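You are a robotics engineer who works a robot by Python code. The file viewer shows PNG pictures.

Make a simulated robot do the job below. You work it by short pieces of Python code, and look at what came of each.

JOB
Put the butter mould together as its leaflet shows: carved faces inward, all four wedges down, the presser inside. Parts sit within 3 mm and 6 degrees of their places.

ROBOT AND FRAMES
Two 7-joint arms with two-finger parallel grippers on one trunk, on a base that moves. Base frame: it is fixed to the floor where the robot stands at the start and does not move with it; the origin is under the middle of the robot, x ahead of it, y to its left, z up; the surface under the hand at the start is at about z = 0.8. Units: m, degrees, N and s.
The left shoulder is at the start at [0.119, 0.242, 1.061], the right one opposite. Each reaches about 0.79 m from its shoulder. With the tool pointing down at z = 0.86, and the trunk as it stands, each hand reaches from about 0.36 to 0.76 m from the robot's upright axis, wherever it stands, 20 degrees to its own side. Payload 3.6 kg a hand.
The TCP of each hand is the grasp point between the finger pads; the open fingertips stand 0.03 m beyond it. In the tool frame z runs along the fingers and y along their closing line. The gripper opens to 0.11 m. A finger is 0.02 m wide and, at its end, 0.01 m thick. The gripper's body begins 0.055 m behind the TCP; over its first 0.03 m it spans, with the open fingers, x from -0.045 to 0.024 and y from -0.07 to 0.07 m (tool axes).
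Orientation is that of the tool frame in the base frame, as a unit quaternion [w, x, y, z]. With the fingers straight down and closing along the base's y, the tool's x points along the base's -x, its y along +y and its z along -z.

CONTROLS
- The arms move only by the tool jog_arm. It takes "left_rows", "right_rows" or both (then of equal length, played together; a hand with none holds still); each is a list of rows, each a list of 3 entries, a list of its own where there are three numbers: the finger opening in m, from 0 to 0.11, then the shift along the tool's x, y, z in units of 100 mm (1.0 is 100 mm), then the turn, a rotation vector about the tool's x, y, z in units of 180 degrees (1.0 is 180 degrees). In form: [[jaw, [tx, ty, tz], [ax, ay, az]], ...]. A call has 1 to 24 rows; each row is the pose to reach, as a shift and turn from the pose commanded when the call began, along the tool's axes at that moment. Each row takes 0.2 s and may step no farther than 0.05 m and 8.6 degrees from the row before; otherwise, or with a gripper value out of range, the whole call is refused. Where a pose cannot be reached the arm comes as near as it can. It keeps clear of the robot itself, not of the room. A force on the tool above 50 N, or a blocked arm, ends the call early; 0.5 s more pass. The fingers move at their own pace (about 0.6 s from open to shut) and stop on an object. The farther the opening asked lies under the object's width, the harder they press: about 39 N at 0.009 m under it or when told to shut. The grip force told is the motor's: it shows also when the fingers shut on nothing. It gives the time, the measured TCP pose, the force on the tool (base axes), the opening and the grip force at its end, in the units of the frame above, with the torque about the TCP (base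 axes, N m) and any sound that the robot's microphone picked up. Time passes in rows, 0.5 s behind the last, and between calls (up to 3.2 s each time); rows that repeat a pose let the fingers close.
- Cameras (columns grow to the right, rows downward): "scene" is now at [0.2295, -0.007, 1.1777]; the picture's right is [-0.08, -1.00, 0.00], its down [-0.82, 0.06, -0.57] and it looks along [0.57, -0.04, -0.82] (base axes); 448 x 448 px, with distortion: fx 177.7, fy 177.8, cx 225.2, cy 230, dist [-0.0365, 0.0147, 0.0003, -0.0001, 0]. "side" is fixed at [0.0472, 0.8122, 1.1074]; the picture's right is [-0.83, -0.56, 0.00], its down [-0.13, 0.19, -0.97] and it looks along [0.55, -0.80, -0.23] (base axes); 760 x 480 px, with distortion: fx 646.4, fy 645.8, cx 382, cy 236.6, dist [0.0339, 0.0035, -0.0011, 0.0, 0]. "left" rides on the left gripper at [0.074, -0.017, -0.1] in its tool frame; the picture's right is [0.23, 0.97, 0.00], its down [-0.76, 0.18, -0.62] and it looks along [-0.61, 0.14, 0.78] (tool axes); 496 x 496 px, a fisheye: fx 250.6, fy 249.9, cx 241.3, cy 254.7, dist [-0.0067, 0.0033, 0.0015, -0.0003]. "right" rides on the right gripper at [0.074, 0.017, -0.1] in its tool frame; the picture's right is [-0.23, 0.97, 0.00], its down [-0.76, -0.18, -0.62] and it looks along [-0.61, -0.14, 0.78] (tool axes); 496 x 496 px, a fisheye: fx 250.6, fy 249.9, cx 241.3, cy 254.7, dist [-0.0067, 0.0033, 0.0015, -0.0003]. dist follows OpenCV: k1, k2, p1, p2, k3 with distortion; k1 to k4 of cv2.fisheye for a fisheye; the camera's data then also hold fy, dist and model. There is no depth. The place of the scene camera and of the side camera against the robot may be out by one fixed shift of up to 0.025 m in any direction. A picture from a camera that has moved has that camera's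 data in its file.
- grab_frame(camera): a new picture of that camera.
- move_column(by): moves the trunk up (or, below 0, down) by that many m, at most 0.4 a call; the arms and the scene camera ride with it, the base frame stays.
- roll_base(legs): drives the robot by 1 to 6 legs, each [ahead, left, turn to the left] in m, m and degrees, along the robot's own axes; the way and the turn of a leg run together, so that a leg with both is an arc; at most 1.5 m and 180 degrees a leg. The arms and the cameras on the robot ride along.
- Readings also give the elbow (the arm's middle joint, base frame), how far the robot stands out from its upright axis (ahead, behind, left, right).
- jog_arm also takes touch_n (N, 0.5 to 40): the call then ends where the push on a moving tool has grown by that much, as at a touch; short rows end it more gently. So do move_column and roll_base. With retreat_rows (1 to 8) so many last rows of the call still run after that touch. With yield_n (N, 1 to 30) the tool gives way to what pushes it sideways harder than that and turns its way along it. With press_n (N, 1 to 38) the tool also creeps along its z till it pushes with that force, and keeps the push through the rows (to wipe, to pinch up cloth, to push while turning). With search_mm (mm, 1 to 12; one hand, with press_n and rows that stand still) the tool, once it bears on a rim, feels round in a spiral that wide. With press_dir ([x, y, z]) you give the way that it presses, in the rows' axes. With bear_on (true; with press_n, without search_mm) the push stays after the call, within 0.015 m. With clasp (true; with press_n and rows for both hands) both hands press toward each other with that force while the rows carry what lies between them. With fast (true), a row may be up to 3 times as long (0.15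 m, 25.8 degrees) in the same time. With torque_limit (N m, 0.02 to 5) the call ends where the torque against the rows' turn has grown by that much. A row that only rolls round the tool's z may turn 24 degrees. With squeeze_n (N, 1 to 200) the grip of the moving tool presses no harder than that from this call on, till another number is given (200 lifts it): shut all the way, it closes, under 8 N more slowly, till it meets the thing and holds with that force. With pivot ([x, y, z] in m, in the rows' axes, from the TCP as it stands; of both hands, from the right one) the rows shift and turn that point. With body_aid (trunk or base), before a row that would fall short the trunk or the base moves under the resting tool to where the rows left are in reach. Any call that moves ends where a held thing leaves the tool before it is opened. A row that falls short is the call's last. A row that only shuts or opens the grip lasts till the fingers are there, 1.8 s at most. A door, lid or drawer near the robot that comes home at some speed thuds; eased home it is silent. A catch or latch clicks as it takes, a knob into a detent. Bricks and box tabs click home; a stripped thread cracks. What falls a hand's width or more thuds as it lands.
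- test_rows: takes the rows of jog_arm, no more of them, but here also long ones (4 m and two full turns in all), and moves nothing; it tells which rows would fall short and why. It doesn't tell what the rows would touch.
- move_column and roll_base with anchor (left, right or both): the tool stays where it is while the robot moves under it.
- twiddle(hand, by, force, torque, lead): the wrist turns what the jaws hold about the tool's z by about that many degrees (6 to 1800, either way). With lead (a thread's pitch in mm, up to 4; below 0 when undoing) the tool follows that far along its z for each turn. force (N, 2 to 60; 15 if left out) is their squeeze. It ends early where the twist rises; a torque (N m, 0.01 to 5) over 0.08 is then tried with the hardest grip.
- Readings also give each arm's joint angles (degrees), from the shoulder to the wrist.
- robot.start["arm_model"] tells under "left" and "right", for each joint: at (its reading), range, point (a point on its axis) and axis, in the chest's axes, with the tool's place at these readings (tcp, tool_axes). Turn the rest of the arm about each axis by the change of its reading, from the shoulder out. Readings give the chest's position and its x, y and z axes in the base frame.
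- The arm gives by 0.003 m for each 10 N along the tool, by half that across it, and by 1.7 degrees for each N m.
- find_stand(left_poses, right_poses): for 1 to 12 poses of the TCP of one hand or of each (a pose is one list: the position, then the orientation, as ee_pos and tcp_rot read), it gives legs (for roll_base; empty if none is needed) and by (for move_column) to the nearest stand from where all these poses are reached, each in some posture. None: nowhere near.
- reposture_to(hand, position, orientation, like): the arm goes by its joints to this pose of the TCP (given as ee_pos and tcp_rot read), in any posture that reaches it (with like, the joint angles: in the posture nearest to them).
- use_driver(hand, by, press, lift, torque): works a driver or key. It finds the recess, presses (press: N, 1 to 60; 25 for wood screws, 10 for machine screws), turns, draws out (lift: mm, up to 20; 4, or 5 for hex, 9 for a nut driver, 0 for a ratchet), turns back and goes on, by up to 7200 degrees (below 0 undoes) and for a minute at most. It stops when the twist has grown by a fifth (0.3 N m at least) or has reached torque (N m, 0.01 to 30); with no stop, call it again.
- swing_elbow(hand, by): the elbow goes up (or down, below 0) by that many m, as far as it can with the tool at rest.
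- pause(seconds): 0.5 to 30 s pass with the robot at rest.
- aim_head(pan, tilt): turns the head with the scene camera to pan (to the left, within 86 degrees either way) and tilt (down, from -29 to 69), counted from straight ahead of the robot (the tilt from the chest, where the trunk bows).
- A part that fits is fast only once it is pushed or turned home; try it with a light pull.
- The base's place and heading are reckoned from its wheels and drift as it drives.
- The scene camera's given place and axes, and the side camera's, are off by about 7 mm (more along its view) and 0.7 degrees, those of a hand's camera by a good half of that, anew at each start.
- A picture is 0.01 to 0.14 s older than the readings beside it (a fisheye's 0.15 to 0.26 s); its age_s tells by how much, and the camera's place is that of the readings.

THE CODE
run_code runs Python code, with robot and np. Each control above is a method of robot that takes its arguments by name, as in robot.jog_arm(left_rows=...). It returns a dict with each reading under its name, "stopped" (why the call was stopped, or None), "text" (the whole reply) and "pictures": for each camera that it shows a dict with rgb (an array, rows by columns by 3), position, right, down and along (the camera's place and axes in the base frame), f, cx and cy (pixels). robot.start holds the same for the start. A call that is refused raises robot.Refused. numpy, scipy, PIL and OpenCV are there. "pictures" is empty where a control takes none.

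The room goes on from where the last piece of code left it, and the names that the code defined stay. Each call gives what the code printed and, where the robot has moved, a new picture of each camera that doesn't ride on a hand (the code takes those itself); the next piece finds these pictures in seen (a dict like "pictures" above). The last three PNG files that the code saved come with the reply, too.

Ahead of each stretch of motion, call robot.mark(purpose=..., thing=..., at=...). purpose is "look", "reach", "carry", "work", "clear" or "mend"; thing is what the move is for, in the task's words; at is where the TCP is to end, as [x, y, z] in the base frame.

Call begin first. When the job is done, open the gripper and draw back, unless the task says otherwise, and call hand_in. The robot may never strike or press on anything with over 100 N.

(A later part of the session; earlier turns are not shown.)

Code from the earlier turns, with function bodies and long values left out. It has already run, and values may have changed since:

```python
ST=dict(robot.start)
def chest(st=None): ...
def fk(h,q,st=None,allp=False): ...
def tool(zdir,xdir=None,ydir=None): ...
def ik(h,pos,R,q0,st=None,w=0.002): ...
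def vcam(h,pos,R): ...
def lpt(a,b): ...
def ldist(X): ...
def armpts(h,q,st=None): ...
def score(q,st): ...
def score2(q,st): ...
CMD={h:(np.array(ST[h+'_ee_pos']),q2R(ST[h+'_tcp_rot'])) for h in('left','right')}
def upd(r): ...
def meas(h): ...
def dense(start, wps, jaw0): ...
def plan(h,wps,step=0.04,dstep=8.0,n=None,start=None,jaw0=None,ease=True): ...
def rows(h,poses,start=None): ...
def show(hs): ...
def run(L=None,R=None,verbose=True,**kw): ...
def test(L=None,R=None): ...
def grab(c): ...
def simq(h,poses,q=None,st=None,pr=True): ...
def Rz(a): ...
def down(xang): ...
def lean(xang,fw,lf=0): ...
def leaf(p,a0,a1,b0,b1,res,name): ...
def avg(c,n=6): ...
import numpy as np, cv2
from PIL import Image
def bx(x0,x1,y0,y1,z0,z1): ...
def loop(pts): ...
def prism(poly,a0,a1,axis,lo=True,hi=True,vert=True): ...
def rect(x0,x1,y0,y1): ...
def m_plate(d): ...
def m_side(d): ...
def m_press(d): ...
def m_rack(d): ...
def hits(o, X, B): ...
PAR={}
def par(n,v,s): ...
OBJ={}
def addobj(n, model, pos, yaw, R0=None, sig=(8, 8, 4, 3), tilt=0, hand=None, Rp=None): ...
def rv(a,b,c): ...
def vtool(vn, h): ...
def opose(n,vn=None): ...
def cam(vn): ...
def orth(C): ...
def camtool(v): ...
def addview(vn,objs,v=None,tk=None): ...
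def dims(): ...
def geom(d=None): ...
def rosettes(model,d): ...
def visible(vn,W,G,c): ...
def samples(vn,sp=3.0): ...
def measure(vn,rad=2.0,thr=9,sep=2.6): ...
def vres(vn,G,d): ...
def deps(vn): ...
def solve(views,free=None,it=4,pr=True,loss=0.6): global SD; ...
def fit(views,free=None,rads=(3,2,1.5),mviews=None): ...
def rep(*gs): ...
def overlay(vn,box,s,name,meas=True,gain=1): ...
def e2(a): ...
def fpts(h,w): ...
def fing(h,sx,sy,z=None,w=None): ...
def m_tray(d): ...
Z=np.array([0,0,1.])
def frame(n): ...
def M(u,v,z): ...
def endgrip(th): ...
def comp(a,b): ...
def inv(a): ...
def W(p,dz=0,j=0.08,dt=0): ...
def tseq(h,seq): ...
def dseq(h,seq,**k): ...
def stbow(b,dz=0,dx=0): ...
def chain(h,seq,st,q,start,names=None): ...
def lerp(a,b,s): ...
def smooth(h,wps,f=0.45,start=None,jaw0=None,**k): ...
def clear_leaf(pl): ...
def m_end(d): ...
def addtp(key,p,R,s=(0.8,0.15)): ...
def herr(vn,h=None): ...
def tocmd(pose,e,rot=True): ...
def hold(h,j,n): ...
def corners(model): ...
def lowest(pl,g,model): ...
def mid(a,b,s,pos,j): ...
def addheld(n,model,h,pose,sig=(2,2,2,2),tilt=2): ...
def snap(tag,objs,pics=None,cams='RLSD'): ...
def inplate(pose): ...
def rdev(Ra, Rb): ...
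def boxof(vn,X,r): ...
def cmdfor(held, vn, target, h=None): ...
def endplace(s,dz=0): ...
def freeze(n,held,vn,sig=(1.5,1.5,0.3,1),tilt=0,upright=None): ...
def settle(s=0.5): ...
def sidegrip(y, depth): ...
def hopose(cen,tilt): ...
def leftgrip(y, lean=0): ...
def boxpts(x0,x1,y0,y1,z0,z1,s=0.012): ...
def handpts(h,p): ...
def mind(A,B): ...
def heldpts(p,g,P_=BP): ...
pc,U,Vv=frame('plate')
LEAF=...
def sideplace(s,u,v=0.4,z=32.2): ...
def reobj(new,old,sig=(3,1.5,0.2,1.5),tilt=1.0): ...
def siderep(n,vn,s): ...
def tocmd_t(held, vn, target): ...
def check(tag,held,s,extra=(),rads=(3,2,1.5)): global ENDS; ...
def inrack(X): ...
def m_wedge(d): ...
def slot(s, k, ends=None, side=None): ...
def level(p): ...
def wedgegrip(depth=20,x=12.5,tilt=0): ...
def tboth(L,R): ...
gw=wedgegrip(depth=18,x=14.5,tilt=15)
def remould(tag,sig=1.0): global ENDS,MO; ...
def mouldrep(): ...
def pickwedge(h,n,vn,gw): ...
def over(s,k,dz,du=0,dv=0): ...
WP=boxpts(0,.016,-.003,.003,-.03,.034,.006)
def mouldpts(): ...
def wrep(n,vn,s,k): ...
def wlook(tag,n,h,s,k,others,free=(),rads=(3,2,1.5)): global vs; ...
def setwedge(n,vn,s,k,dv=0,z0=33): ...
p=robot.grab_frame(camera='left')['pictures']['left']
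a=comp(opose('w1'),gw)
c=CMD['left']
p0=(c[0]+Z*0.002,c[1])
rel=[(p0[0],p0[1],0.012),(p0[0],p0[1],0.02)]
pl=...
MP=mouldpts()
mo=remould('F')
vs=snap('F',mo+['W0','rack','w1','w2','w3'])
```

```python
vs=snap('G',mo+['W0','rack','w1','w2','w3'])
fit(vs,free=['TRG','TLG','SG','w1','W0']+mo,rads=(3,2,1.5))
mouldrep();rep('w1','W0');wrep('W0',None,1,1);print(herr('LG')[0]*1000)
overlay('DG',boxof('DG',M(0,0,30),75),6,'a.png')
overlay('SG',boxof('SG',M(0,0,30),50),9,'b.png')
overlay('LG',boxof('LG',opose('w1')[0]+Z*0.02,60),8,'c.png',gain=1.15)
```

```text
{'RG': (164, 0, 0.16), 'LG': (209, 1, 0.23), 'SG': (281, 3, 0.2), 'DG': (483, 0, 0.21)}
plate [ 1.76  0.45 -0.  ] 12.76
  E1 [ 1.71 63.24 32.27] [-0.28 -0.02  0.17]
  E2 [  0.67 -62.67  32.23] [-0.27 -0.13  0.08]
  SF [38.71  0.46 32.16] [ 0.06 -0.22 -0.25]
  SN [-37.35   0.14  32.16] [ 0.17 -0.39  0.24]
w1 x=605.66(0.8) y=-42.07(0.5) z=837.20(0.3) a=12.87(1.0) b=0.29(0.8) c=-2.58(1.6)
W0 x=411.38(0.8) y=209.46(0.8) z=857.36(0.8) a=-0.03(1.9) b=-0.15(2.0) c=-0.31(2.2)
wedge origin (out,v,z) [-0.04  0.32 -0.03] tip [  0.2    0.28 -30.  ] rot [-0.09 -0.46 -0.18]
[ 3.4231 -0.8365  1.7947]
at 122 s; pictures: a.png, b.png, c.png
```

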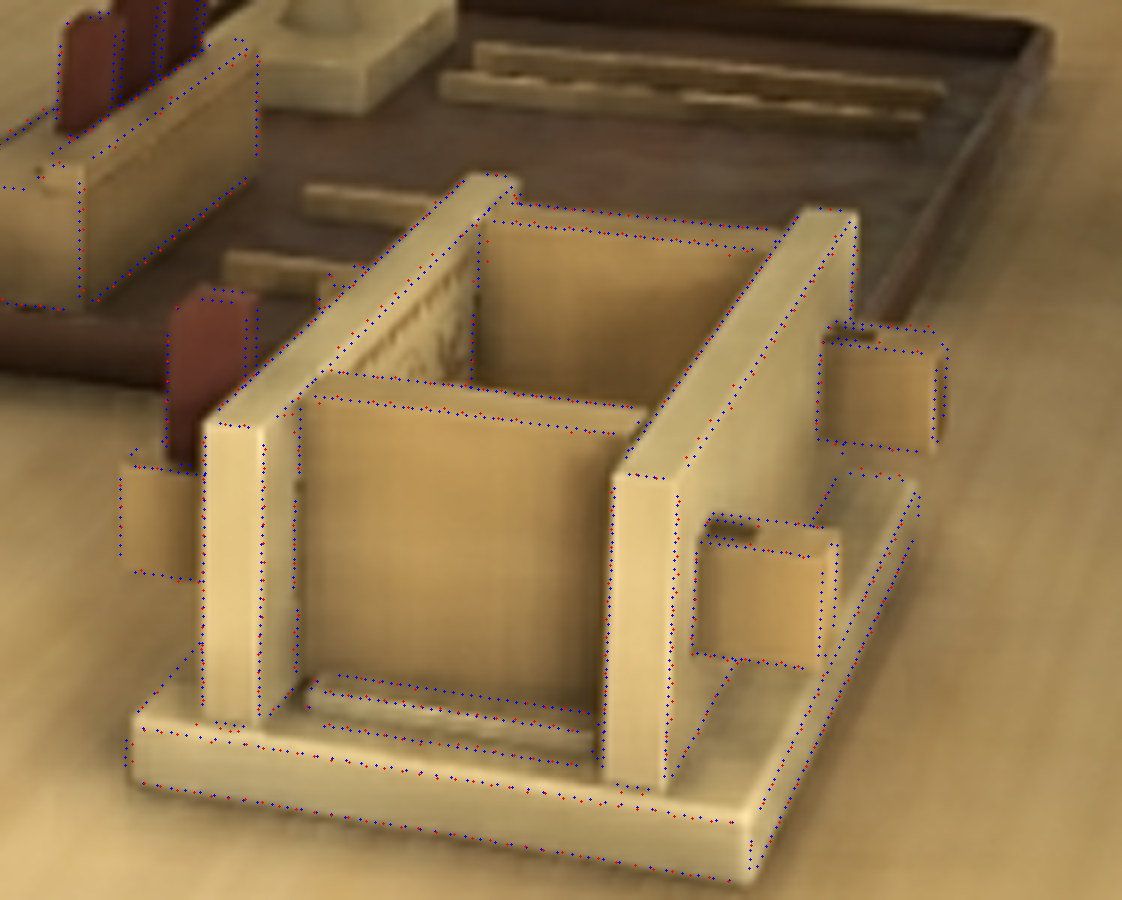

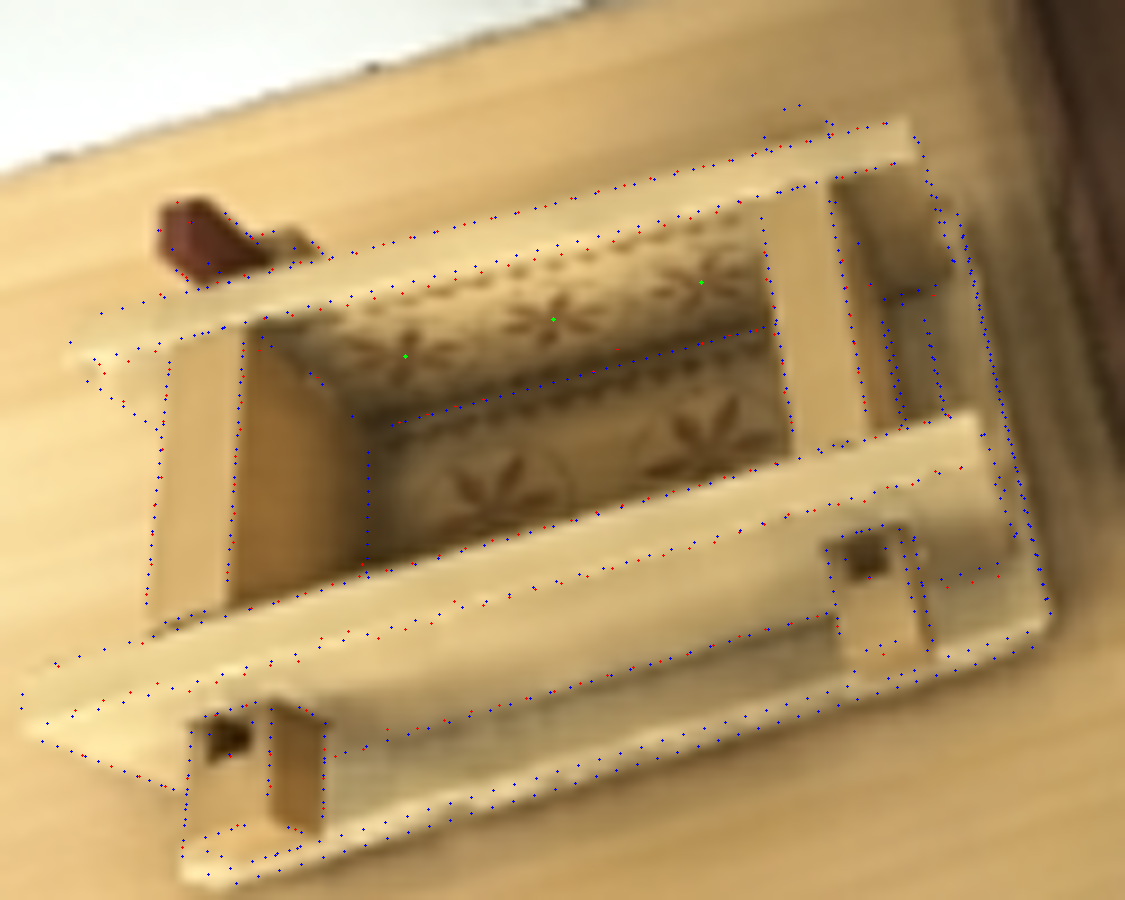

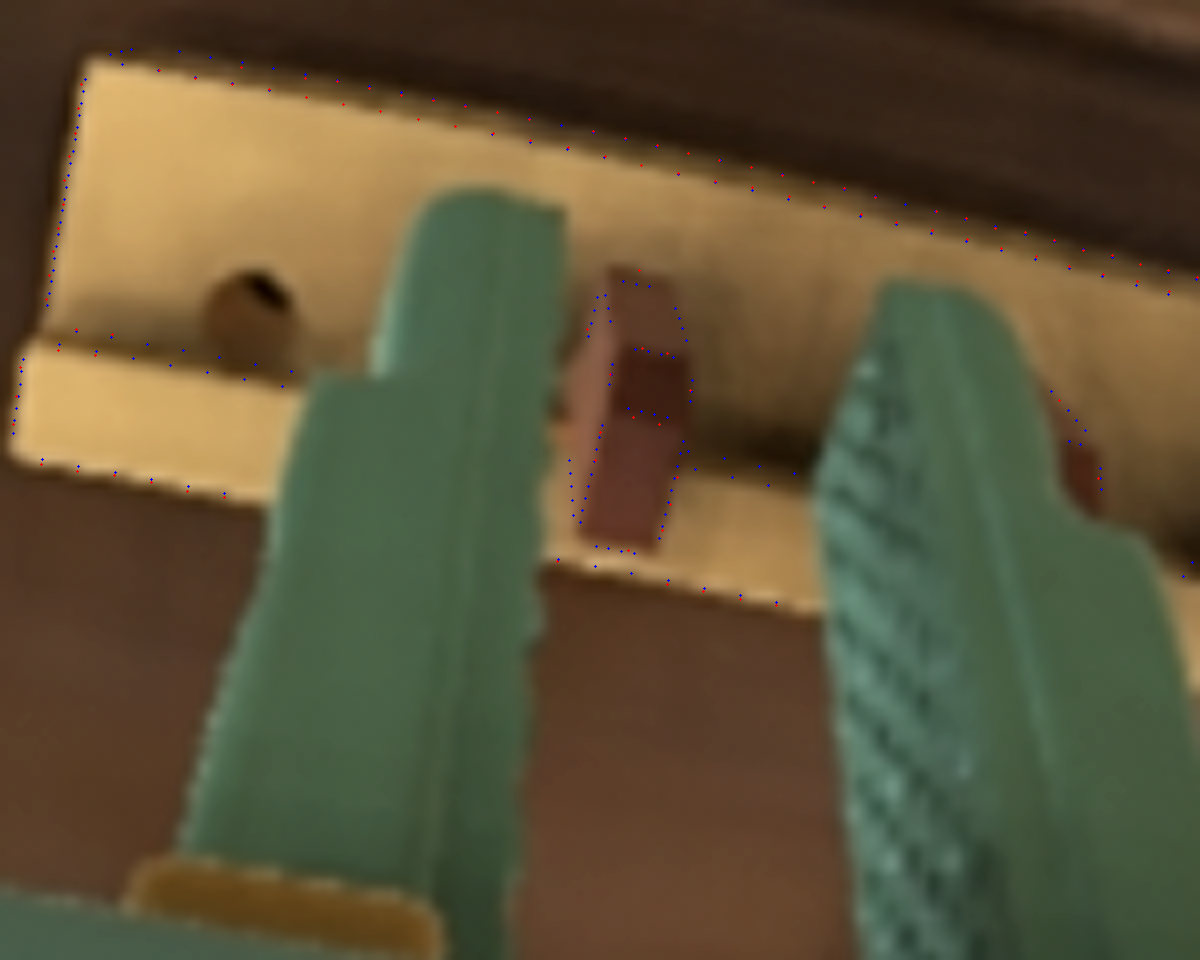

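```python
a=tocmd(comp(opose('w1'),gw),herr('LG'));print(a[0],CMD['left'][0])
def wrot(ang): 
    c,s=np.cos(np.radians(ang)),np.sin(np.radians(ang));return np.array([[c,-s,0],[s,c,0],[0,0,1]])
def wpose(pos,ang,j=0): p=comp((np.array(pos,float),wrot(ang)),gw);return (p[0],p[1],j)
s,k=-1,1
w=opose('w1')[0]
tgt=[W(comp(over(s,k,62,8),gw),0,0),W(comp(over(s,k,46,4),gw),0,0),W(comp(over(s,k,38,2.5),gw),0,0)]
lift=plan('left',[W(a,0.045,0)],start=a,jaw0=0,step=0.012)
wps=[wpose((0.555,-0.02,0.905),30),wpose((0.47,0.05,0.925),85),wpose((0.39,0.125,0.93),150),wpose(over(s,k,72,8)[0]-Vv*0.01,188)]+tgt[1:]
pl=smooth('left',wps,start=lift[-1][:2],jaw0=0,step=0.035)
print(len(pl));clear_leaf(lift+pl)
MP=mouldpts()
print([mind(MP,handpts('left',p)) for p in pl]);print([mind(LEAF,handpts('left',p)) for p in pl])
print([mind(MP,heldpts(p,gw,WP)) for p in pl])
print([mind(handpts('right',W(CMD['right'],0,0.08)),handpts('left',p)) for p in pl])
r=test(L=pl)
```

```text
[ 0.6069 -0.0404  0.8807] [ 0.6106 -0.0408  0.9106]
24
left n 29 end q [ 165.   41. -140.  141.  154.  -72.   97.] min [ 109.   -1. -140.   70.  109. -110.  -63.] max [167.  41. -92. 141. 163. -72.  97.] err [0. 0.]
leaflet clearance [0.048, 0.05, 0.053, 0.057, 0.058, 0.065, 0.078, 0.073, 0.061, 0.055, 0.056, 0.063, 0.075, 0.077, 0.07, 0.067, 0.068, 0.073, 0.079, 0.086, 0.095, 0.105, 0.116, 0.13, 0.145, 0.161, 0.168, 0.166, 0.16]
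[0.128, 0.125, 0.12, 0.104, 0.091, 0.079, 0.07, 0.064, 0.061, 0.061, 0.063, 0.064, 0.064, 0.065, 0.066, 0.066, 0.067, 0.068, 0.067, 0.067, 0.066, 0.064, 0.047, 0.033]
[0.087, 0.078, 0.055, 0.043, 0.047, 0.049, 0.062, 0.079, 0.082, 0.075, 0.076, 0.083, 0.087, 0.085, 0.084, 0.087, 0.093, 0.101, 0.112, 0.126, 0.142, 0.158, 0.167, 0.161]
[0.164, 0.145, 0.129, 0.111, 0.095, 0.079, 0.064, 0.049, 0.037, 0.027, 0.022, 0.02, 0.021, 0.022, 0.023, 0.026, 0.031, 0.03, 0.025, 0.024, 0.023, 0.02, 0.005, 0.002]
[0.107, 0.105, 0.107, 0.111, 0.117, 0.124, 0.132, 0.14, 0.148, 0.155, 0.162, 0.165, 0.168, 0.172, 0.178, 0.185, 0.195, 0.207, 0.221, 0.238, 0.256, 0.276, 0.296, 0.299]
every row is in reach
at 122 s; pictures: scene, side
```

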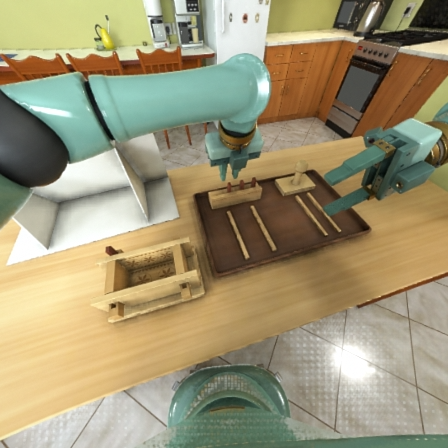

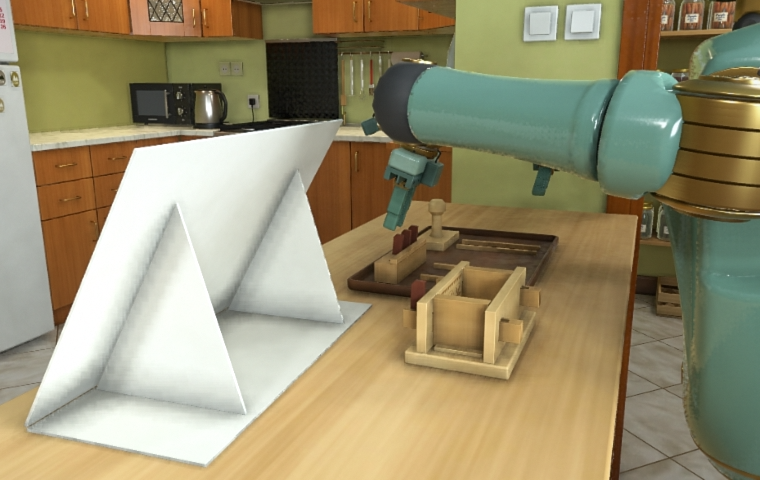

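```python
robot.mark(purpose='reach',thing='second wedge',at=[float(x) for x in a[0]])
a=pickwedge('left','w1','LG',gw)
wd=ST['left_width'] if 'left_width' in ST else None
print([k for k in ST if k.startswith('left')])
```

```text
t 124.0 ["left joints allow a turn about the tool's z of: [110.0, -260.0]"] chest [0.1002, 0.0001, 1.0672]
left pos [ 0.6091 -0.0401  0.882 ] err mm [2.2 0.3 1.3] rot err [-0.  -0.   0.5] F [1.7, -0.6, 0.2] T [-0.01, 0.0, 0.0] w 0.0058 g 39.5 q [108.4, -0.7, -93.7, 70.2, 108.3, -103.5, -62.7]
['left_ee_pos', 'left_tcp_rot', 'left_contact_force', 'left_ft_torque', 'left_width', 'left_grip_force', 'left_joint angles', 'left_elbow', "left joints allow a turn about the tool's z of", 'left_mean force']
at 124 s; pictures: scene, side
```

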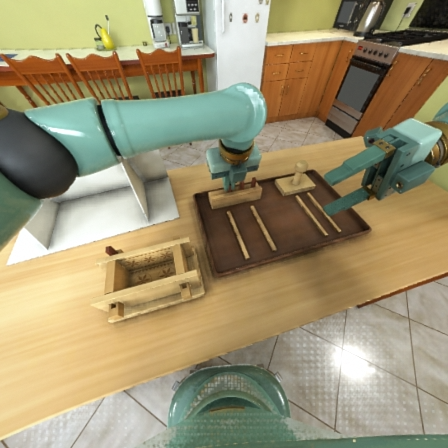

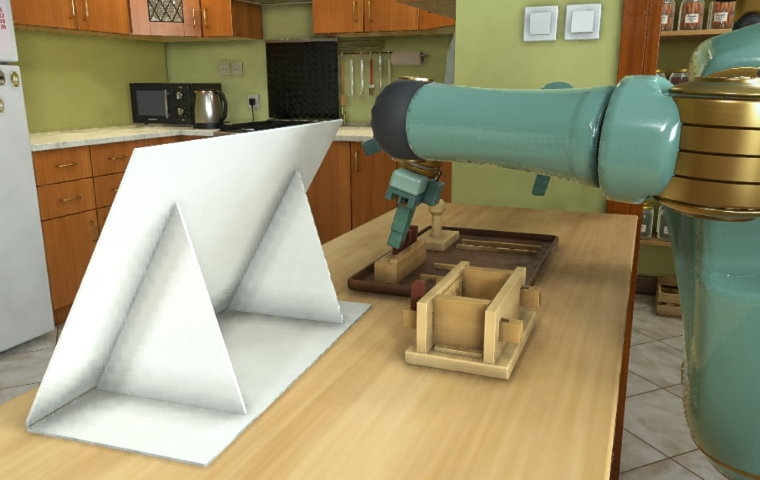

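```python
addheld('k1','wedge','left',inv(gw),sig=(2,0.3,2,0.5),tilt=(0.5,3))
tgt=[W(comp(over(s,k,48,7),gw),0,0),W(comp(over(s,k,38,4),gw),0,0)]
lift=plan('left',[W(a,0.04,0)],step=0.012)
wps=[wpose((0.555,-0.02,0.905),30),wpose((0.47,0.05,0.925),85),wpose((0.39,0.125,0.93),150),wpose(over(s,k,72,9)[0]-Vv*0.01,188)]+tgt
pl=smooth('left',wps,start=lift[-1][:2],jaw0=0,step=0.035)
robot.mark(purpose='carry',thing='second wedge',at=[float(x) for x in comp(slot(s,k),gw)[0]])
r=run(L=lift)
if not r['stopped'] and ST['left_width']>0.004:
    r=run(L=pl);settle()
    wlook('H','k1','left',s,k,['W0'])
```

```text
t 125.3 ["left joints allow a turn about the tool's z of: [110.0, -260.0]"] chest [0.1002, -0.0, 1.0672]
left pos [ 0.6085 -0.0403  0.9205] err mm [ 1.6  0.1 -0.2] rot err [-0.   0.1  0.5] F [-0.5, -0.1, -0.2] T [0.01, -0.03, 0.01] w 0.0058 g 39.5 q [112.4, -0.8, -91.7, 69.5, 113.5, -107.5, -62.2]
t 130.5 ["left joints allow a turn about the tool's z of: [320.0, -80.0]"] chest [0.0983, 0.0007, 1.0686]
left pos [0.316  0.187  0.9394] err mm [ 0.8 -0.3 -1. ] rot err [-0.3  0.1  0.3] F [0.0, 0.4, 0.2] T [0.03, -0.01, 0.02] w 0.0057 g 39.2 q [146.3, 51.4, -119.0, 140.7, 150.6, -88.1, 115.0]
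{'RH': (159, 0, 0.16), 'LH': (214, 0, 0.18), 'SH': (219, 3, 0.19), 'DH': (397, 0, 0.19)}
k1 x=-16.25(0.4) y=-0.00(0.3) z=40.81(0.7) a=-0.01(0.5) b=-0.01(0.5) c=1.64(0.8)
wedge origin (out,v,z) [ 3.91 -1.89 39.24] tip [ 4.82 -1.99  9.29] rot [-0.19  1.75  0.09]
herr [ 2.1148 -1.2936 -0.1308]
at 131 s; pictures: scene, side, a.png, b.png, c.png
```

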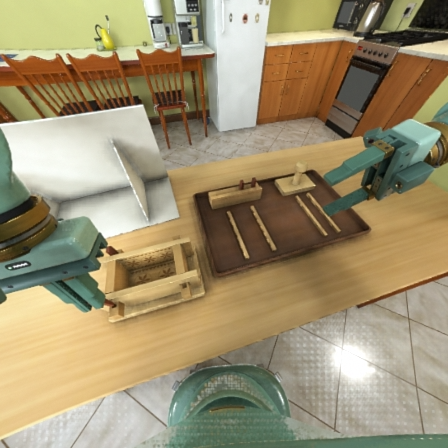

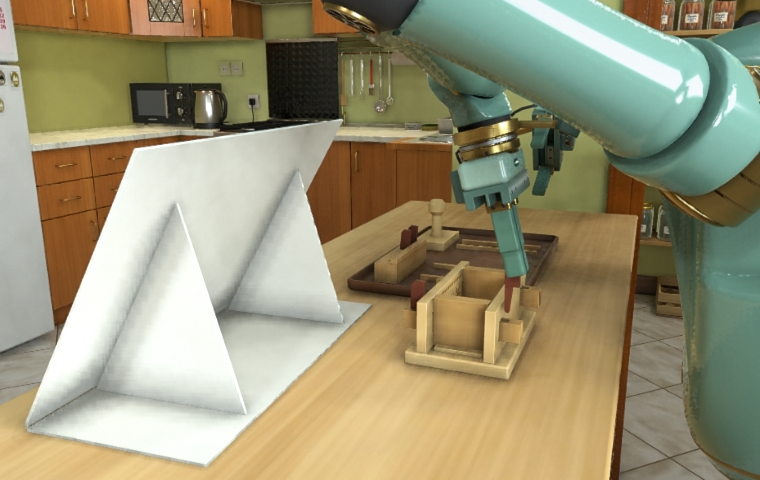

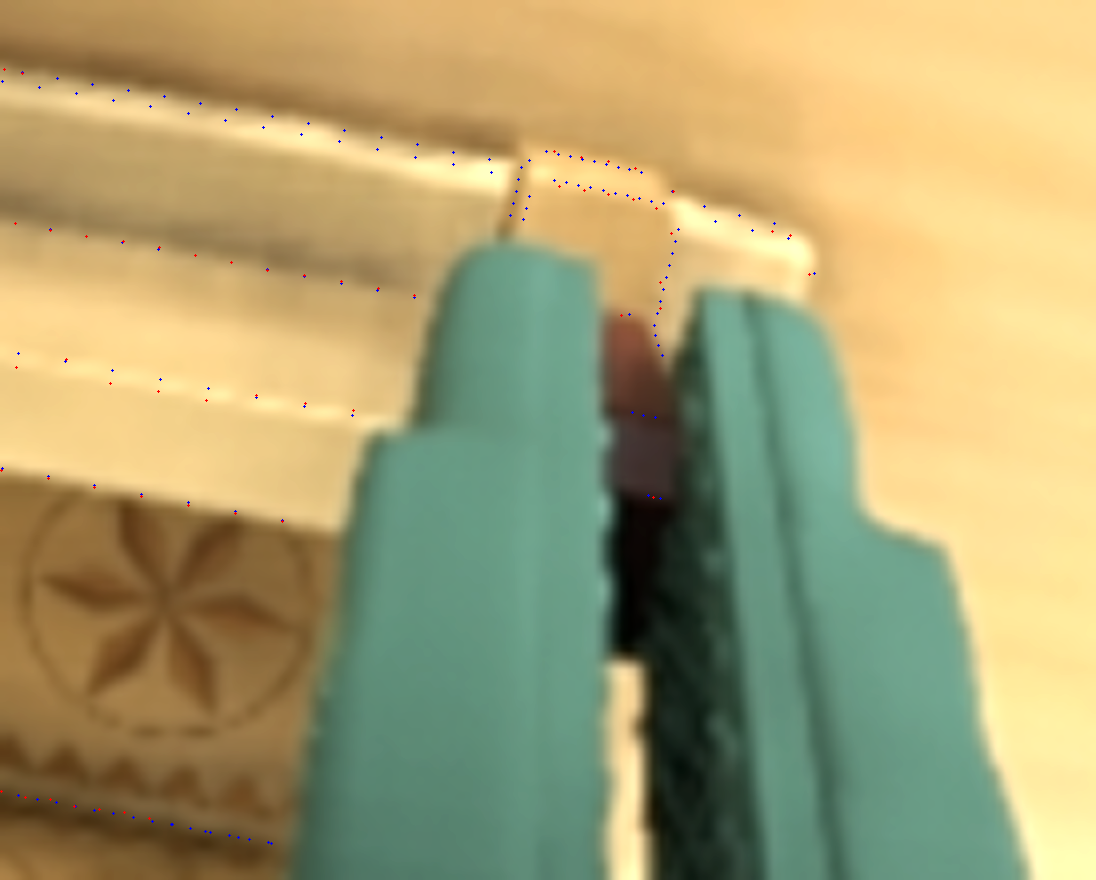

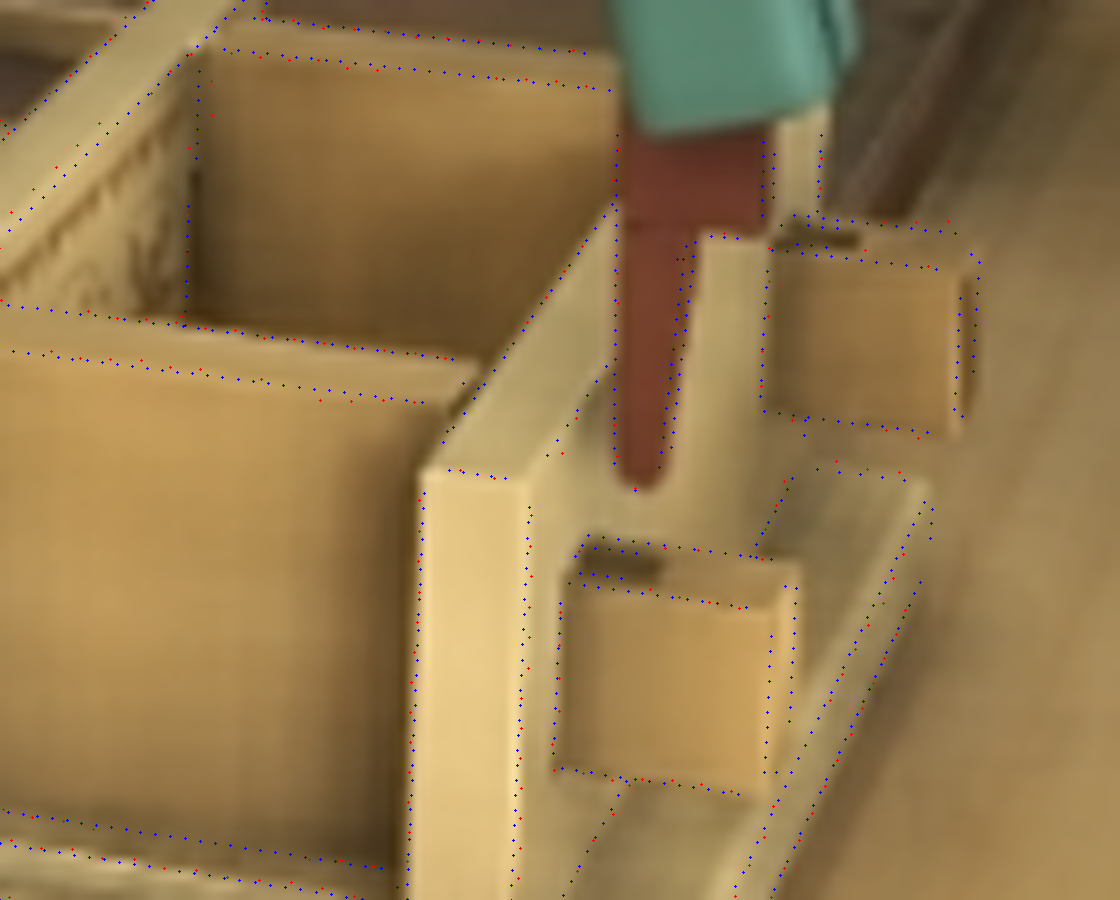

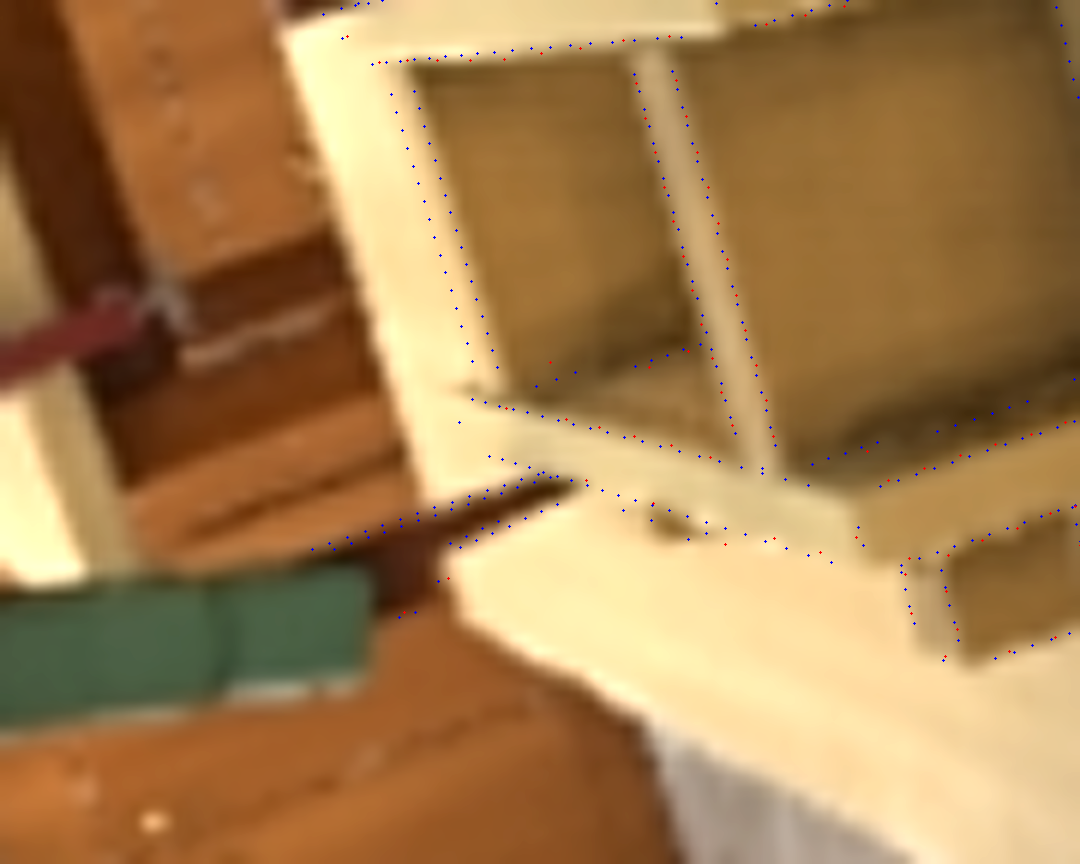

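```python
def setwedge(n,vn,s,k,dv=0,z0=33,du=(2.4,1.6,0.9),tn=4):
    h=OBJ[n]['hand']
    p1=cmdfor(n,vn,over(s,k,z0,du[0],dv));p2=cmdfor(n,vn,over(s,k,14,du[1],dv));p3=cmdfor(n,vn,over(s,k,-2.0,du[2],dv))
    pl=plan(h,[W(p1,0,0)],step=0.003,dstep=1,ease=False)+plan(h,[W(p2,0,0),W(p3,0,0)],step=0.0035,start=p1,ease=False)
    r=run(**{h[0].upper():pl},touch_n=tn);r=settle();print('mean',r[h+'_mean force'],'above aim',(meas(h)[0]-p3[0])*1000)
robot.mark(purpose='work',thing='second wedge',at=[float(x) for x in comp(slot(s,k),inv(opose('k1')))[0]])
setwedge('k1','LH',s,k)
mo=remould('I')
wlook('I','k1','left',s,k,['W0'],free=mo);mouldrep()
```

```text
STOPPED stopped in row 14 (left hand): the force on the tool changed by as much as was asked; the commanded pose now lies on the row's line, as far along as the tool got
t 134.6 ["left joints allow a turn about the tool's z of: [340.0, -70.0]", "stopped in row 14 (left hand): the force on the tool changed by as much as was asked; the commanded pose now lies on the row's line, as far along as the tool got"] chest [0.0982, 0.0009, 1.0686]
left pos [0.3168 0.1875 0.9004] err mm [0. 0. 0.] rot err [0. 0. 0.] F [0.0, -0.2, -0.1] T [0.04, -0.01, 0.01] w 0.0057 g 38.9 q [140.4, 50.8, -121.5, 143.1, 138.4, -83.2, 117.1]
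mean [-0.25, 0.03, 0.02] above aim [ 0.4426 -1.8392  1.4127]
{'RI': (160, 0, 0.14), 'LI': (227, 0, 0.16), 'SI': (162, 3, 0.22), 'DI': (379, 0, 0.2)}
k1 x=-16.58(0.6) y=-0.01(0.3) z=41.20(0.9) a=-0.00(0.5) b=0.01(0.5) c=1.64(0.9)
wedge origin (out,v,z) [ 1.   -1.06 -0.29] tip [  1.    -0.99 -30.26] rot [ 0.13 -0.01  0.12]
herr [ 0.4984 -0.4162  0.7021]
plate [ 1.69  0.36 -0.  ] 12.78
  E1 [ 0.67 63.8  32.36] [-0.31  0.03  0.12]
  E2 [  0.51 -62.58  32.28] [-0.21 -0.1   0.04]
  SF [38.87  0.79 32.16] [ 0.06 -0.37 -0.2 ]
  SN [-37.43   0.51  32.14] [ 0.23 -0.24  0.2 ]
at 135 s; pictures: scene, side, a.png, b.png, c.png
```

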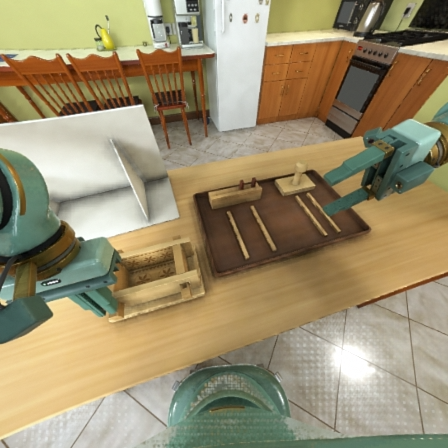

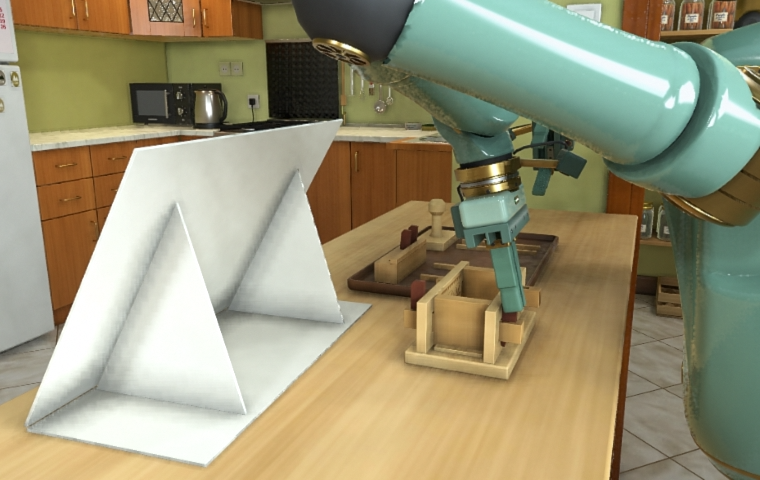

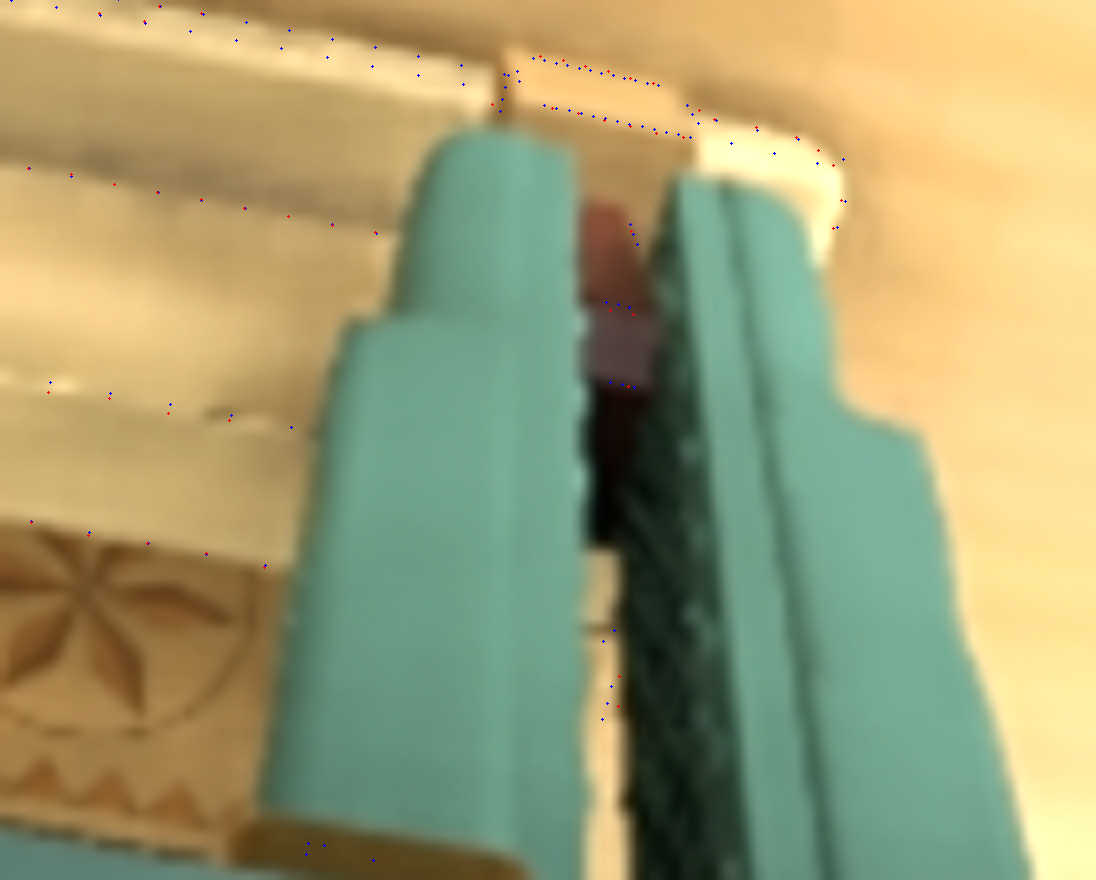

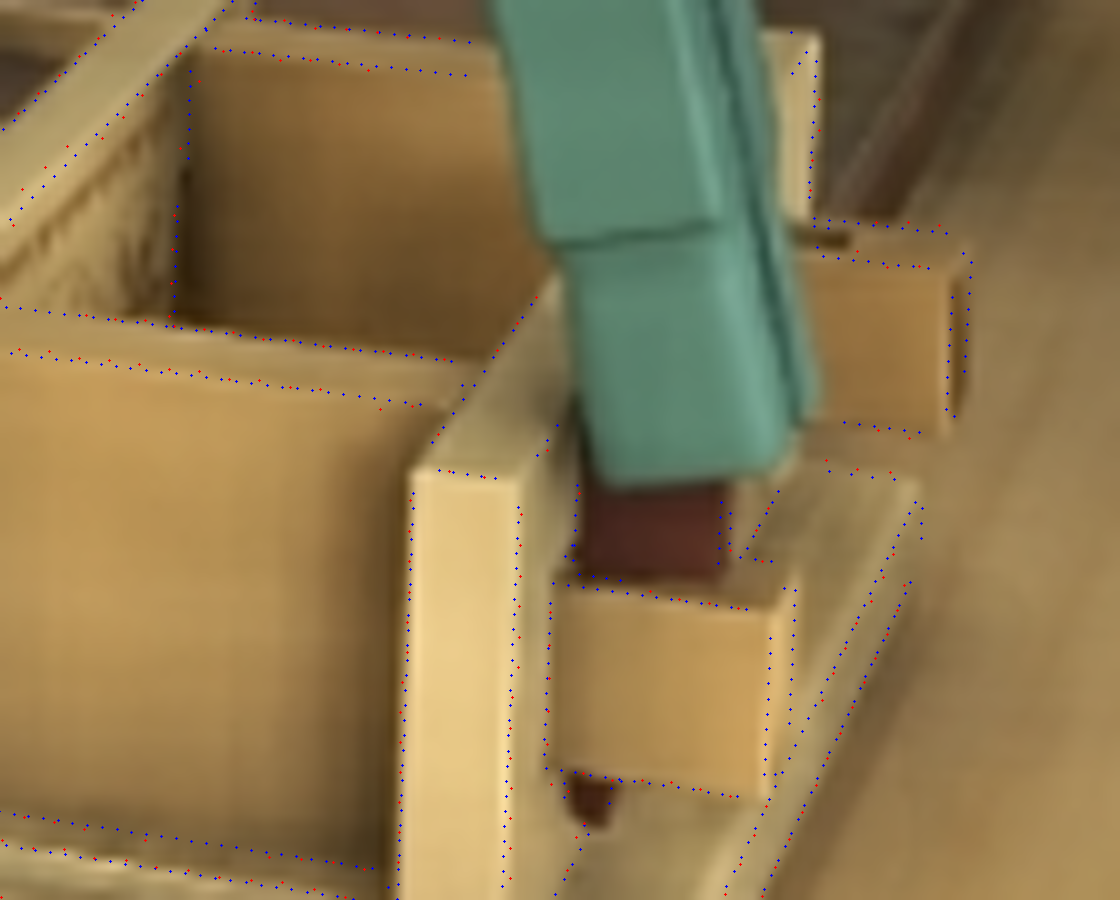

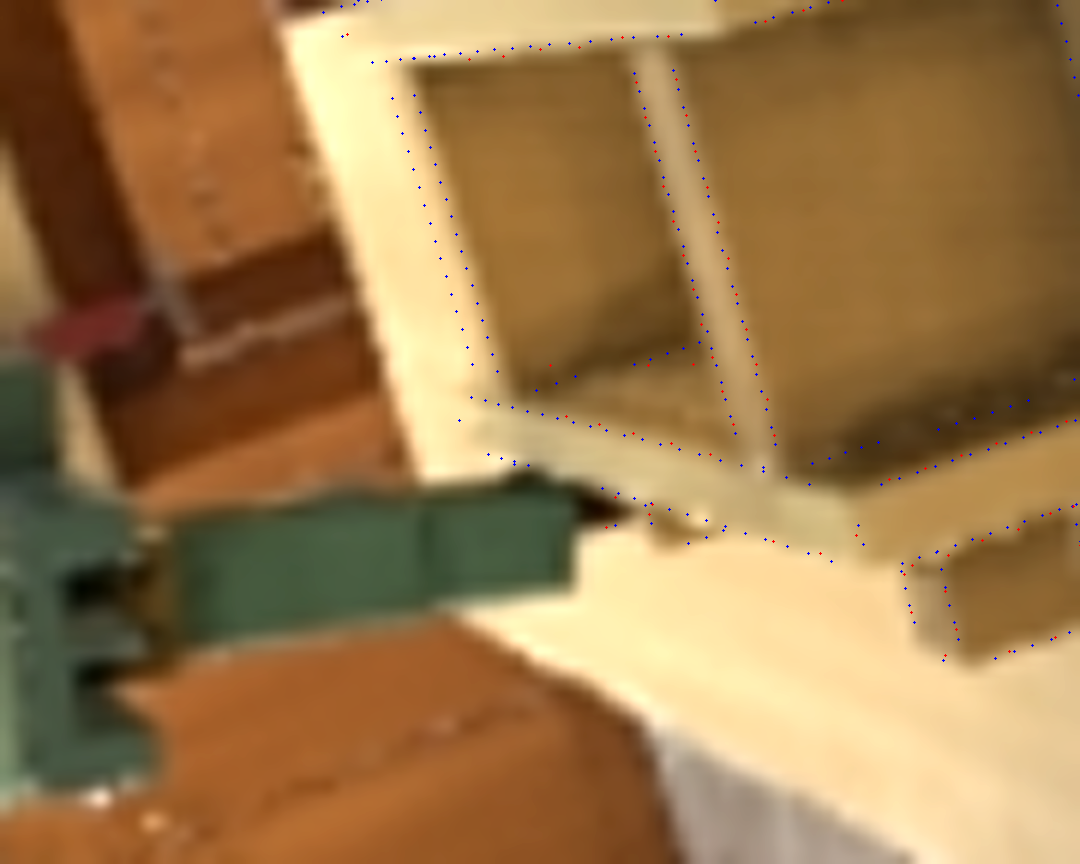

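```python
freeze('W1','k1','LI',sig=(1.5,1,1,2),tilt=3)
p0=CMD['left']
relL=[(p0[0],p0[1],0.012),(p0[0],p0[1],0.02)]
for park,ang in(((0.34,0.33,1.05),170),((0.36,0.34,1.05),150),((0.33,0.33,1.04),192)):
    pk=(np.array(park),down(ang),0.03)
    plL=smooth('left',[W(p0,0.05,0.022),pk],jaw0=0.02,step=0.035)
    print(park,ang,len(plL));clear_leaf(plL);r=test(L=plL)
    q=simq('left',plL,pr=False)[-1];P_,rad=armpts('left',q)
    for c_ in('DI','SI'):
        C=cam(c_);o=np.array(C['position']) if isinstance(C,dict) else None
        if o is None: print(type(C),C);break
        res=[]
        for X in (M(50,-63,40),M(50,-63,110),M(-50,-63,40),M(-50,-63,110),M(0,60,60)):
            d=X-o;d/=np.linalg.norm(d);
            A=P_-o;dist=np.linalg.norm(A-np.outer(A@d,d),axis=1)-rad
            Hh=handpts('left',pk)-o;dh=np.linalg.norm(Hh-np.outer(Hh@d,d),axis=1)
            res.append(round(min(dist.min(),dh.min()),3))
        print(c_,res)
```

```text
(0.34, 0.33, 1.05) 170 8
left n 8 end q [ 169.   76. -122.  134.  163. -126.   91.] min [ 143.   51. -125.  134.  143. -126.   91.] max [ 169.   76. -119.  142.  163.  -85.  116.] err [27.5  2.2]
leaflet clearance [0.148, 0.165, 0.165, 0.162, 0.152, 0.14, 0.127, 0.122]
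left hand would fall short: row 6, 7, 8 (row 6: joint 1, 5 at its end (1 is at the shoulder); short by 0.027 m and 4.0 degrees; another posture of the arm reaches the last pose; with body_aid the robot looks for a place from which the rows are in reach)
Traceback (most recent call last):
  File "code82", line 8, in <module>
    q=simq('left',plL,pr=False)[-1];P_,rad=armpts('left',q)
                                    ^^^^^^
ValueError: too many values to unpack (expected 2)
at 135 s; pictures: scene, side
```

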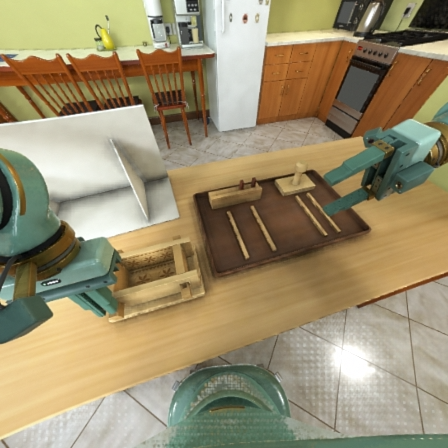

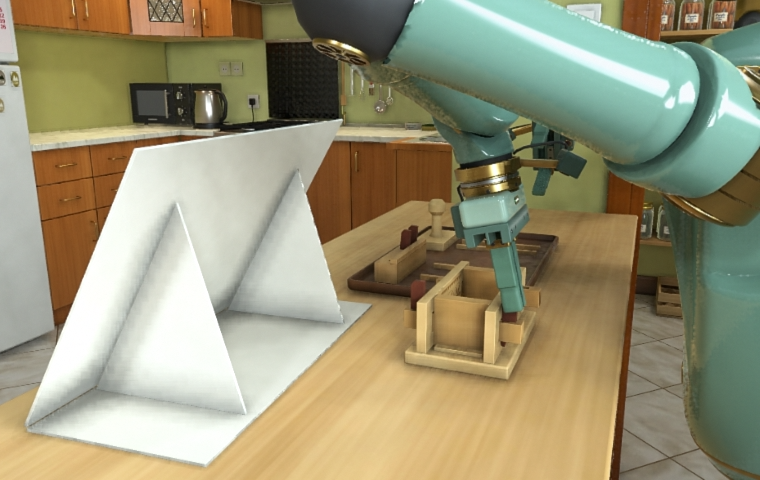

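```python
C=cam('DI');print(type(C),C.keys() if isinstance(C,dict) else C)
oD=np.array([0.0472,0.8122,1.1074]);oS=np.array([0.2295,-0.007,1.1777])
def occ(h,pk,q,o,Xs):
    ap=armpts(h,q);res=[]
    for X in Xs:
        d=X-o;L=np.linalg.norm(d);d/=L
        def dd(P):
            A=P-o;t=np.clip(A@d,0,L);return np.linalg.norm(A-np.outer(t,d),axis=1)
        res.append(round(float(min((dd(ap[0])-ap[1]).min(),dd(handpts(h,pk)).min())),3))
    return res
Xs=(M(50,-63,40),M(50,-63,110),M(-50,-63,40),M(-50,-63,110),M(0,60,60))
for park,ang,tl in(((0.38,0.31,1.01),192,15),((0.38,0.31,1.01),170,0),((0.39,0.32,1.0),150,0),((0.40,0.31,1.01),192,0),((0.37,0.33,1.0),180,10),((0.39,0.30,0.99),192,15),((0.40,0.35,0.99),170,0)):
    R_=wrot(ang)@wedgegrip(tilt=tl)[1]
    pk=(np.array(park),R_,0.03)
    plL=smooth('left',[W(p0,0.055,0.022),pk],jaw0=0.02,step=0.035)
    print(park,ang,tl,len(plL));clear_leaf(plL);r=test(L=plL)
    q=simq('left',plL,pr=False)[-1]
    print('D',occ('left',pk,q,oD,Xs),'leaf',mind(LEAF,handpts('left',pk)))
```

```text
<class 'dict'> dict_keys(['f', 'fy', 'cx', 'cy', 'dist', 'model', 'position', 'right', 'down', 'along', 'rgb'])
(0.38, 0.31, 1.01) 192 15 7
left n 7 end q [ 169.   62. -141.  123.  163. -111.   95.] min [ 143.   51. -141.  123.  143. -111.   95.] max [ 169.   62. -119.  142.  163.  -85.  116.] err [13.6  1.9]
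leaflet clearance [0.149, 0.16, 0.146, 0.129, 0.11, 0.091, 0.083]
left hand would fall short: row 6, 7 (row 6: joint 1, 5 at its end (1 is at the shoulder); short by 0.033 m and 1.0 degrees; another posture of the arm reaches the last pose; with body_aid the robot looks for a place from which the rows are in reach)
D [0.057, 0.022, 0.105, 0.074, 0.076] leaf 0.08
(0.38, 0.31, 1.01) 170 0 7
left n 7 end q [ 158.   72. -118.  131.  157. -120.   88.] min [ 143.   51. -120.  131.  143. -120.   88.] max [ 158.   72. -118.  142.  157.  -85.  116.] err [0. 0.]
leaflet clearance [0.149, 0.163, 0.155, 0.141, 0.12, 0.101, 0.094]
every row is in reach
D [0.059, 0.012, 0.073, 0.043, 0.08] leaf 0.077
(0.39, 0.32, 1.0) 150 0 8
left n 8 end q [ 152.   74. -114.  129.  155. -122.   66.] min [ 143.   51. -120.  129.  144. -122.   66.] max [ 152.   74. -114.  142.  155.  -85.  116.] err [0. 0.]
leaflet clearance [0.149, 0.162, 0.152, 0.134, 0.113, 0.093, 0.074, 0.066]
every row is in reach
D [0.045, 0.005, 0.062, 0.034, 0.065] leaf 0.054
(0.4, 0.31, 1.01) 192 0 7
left n 7 end q [ 160.   69. -123.  127.  154. -116.  104.] min [ 143.   51. -123.  127.  144. -116.  104.] max [ 160.   69. -119.  142.  155.  -85.  116.] err [0. 0.]
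leaflet clearance [0.149, 0.161, 0.15, 0.132, 0.115, 0.1, 0.094]
every row is in reach
D [0.081, 0.047, 0.083, 0.052, 0.095] leaf 0.079
(0.37, 0.33, 1.0) 180 10 7
left n 7 end q [ 169.   70. -136.  126.  163. -121.   91.] min [ 143.   51. -136.  126.  144. -121.   91.] max [ 169.   70. -119.  142.  163.  -85.  116.] err [0.3 0. ]
leaflet clearance [0.149, 0.161, 0.149, 0.134, 0.118, 0.098, 0.091]
every row is in reach
D [0.047, 0.01, 0.085, 0.056, 0.067] leaf 0.077
(0.39, 0.3, 0.99) 192 15 7
left n 7 end q [ 168.   58. -143.  121.  163. -107.   91.] min [ 143.   51. -143.  121.  143. -113.   91.] max [ 168.   63. -119.  142.  163.  -85.  116.] err [0.2 0. ]
leaflet clearance [0.148, 0.16, 0.144, 0.124, 0.104, 0.082, 0.074]
every row is in reach
D [0.054, 0.022, 0.111, 0.079, 0.076] leaf 0.068
(0.4, 0.35, 0.99) 170 0 8
left n 8 end q [ 155.   77. -120.  126.  152. -123.   80.] min [ 143.   51. -121.  126.  143. -123.   80.] max [ 155.   77. -119.  142.  153.  -85.  116.] err [0. 0.]
leaflet clearance [0.149, 0.161, 0.149, 0.134, 0.113, 0.091, 0.069, 0.061]
every row is in reach
D [0.047, 0.024, 0.051, 0.024, 0.055] leaf 0.047
at 135 s; pictures: scene, side
```

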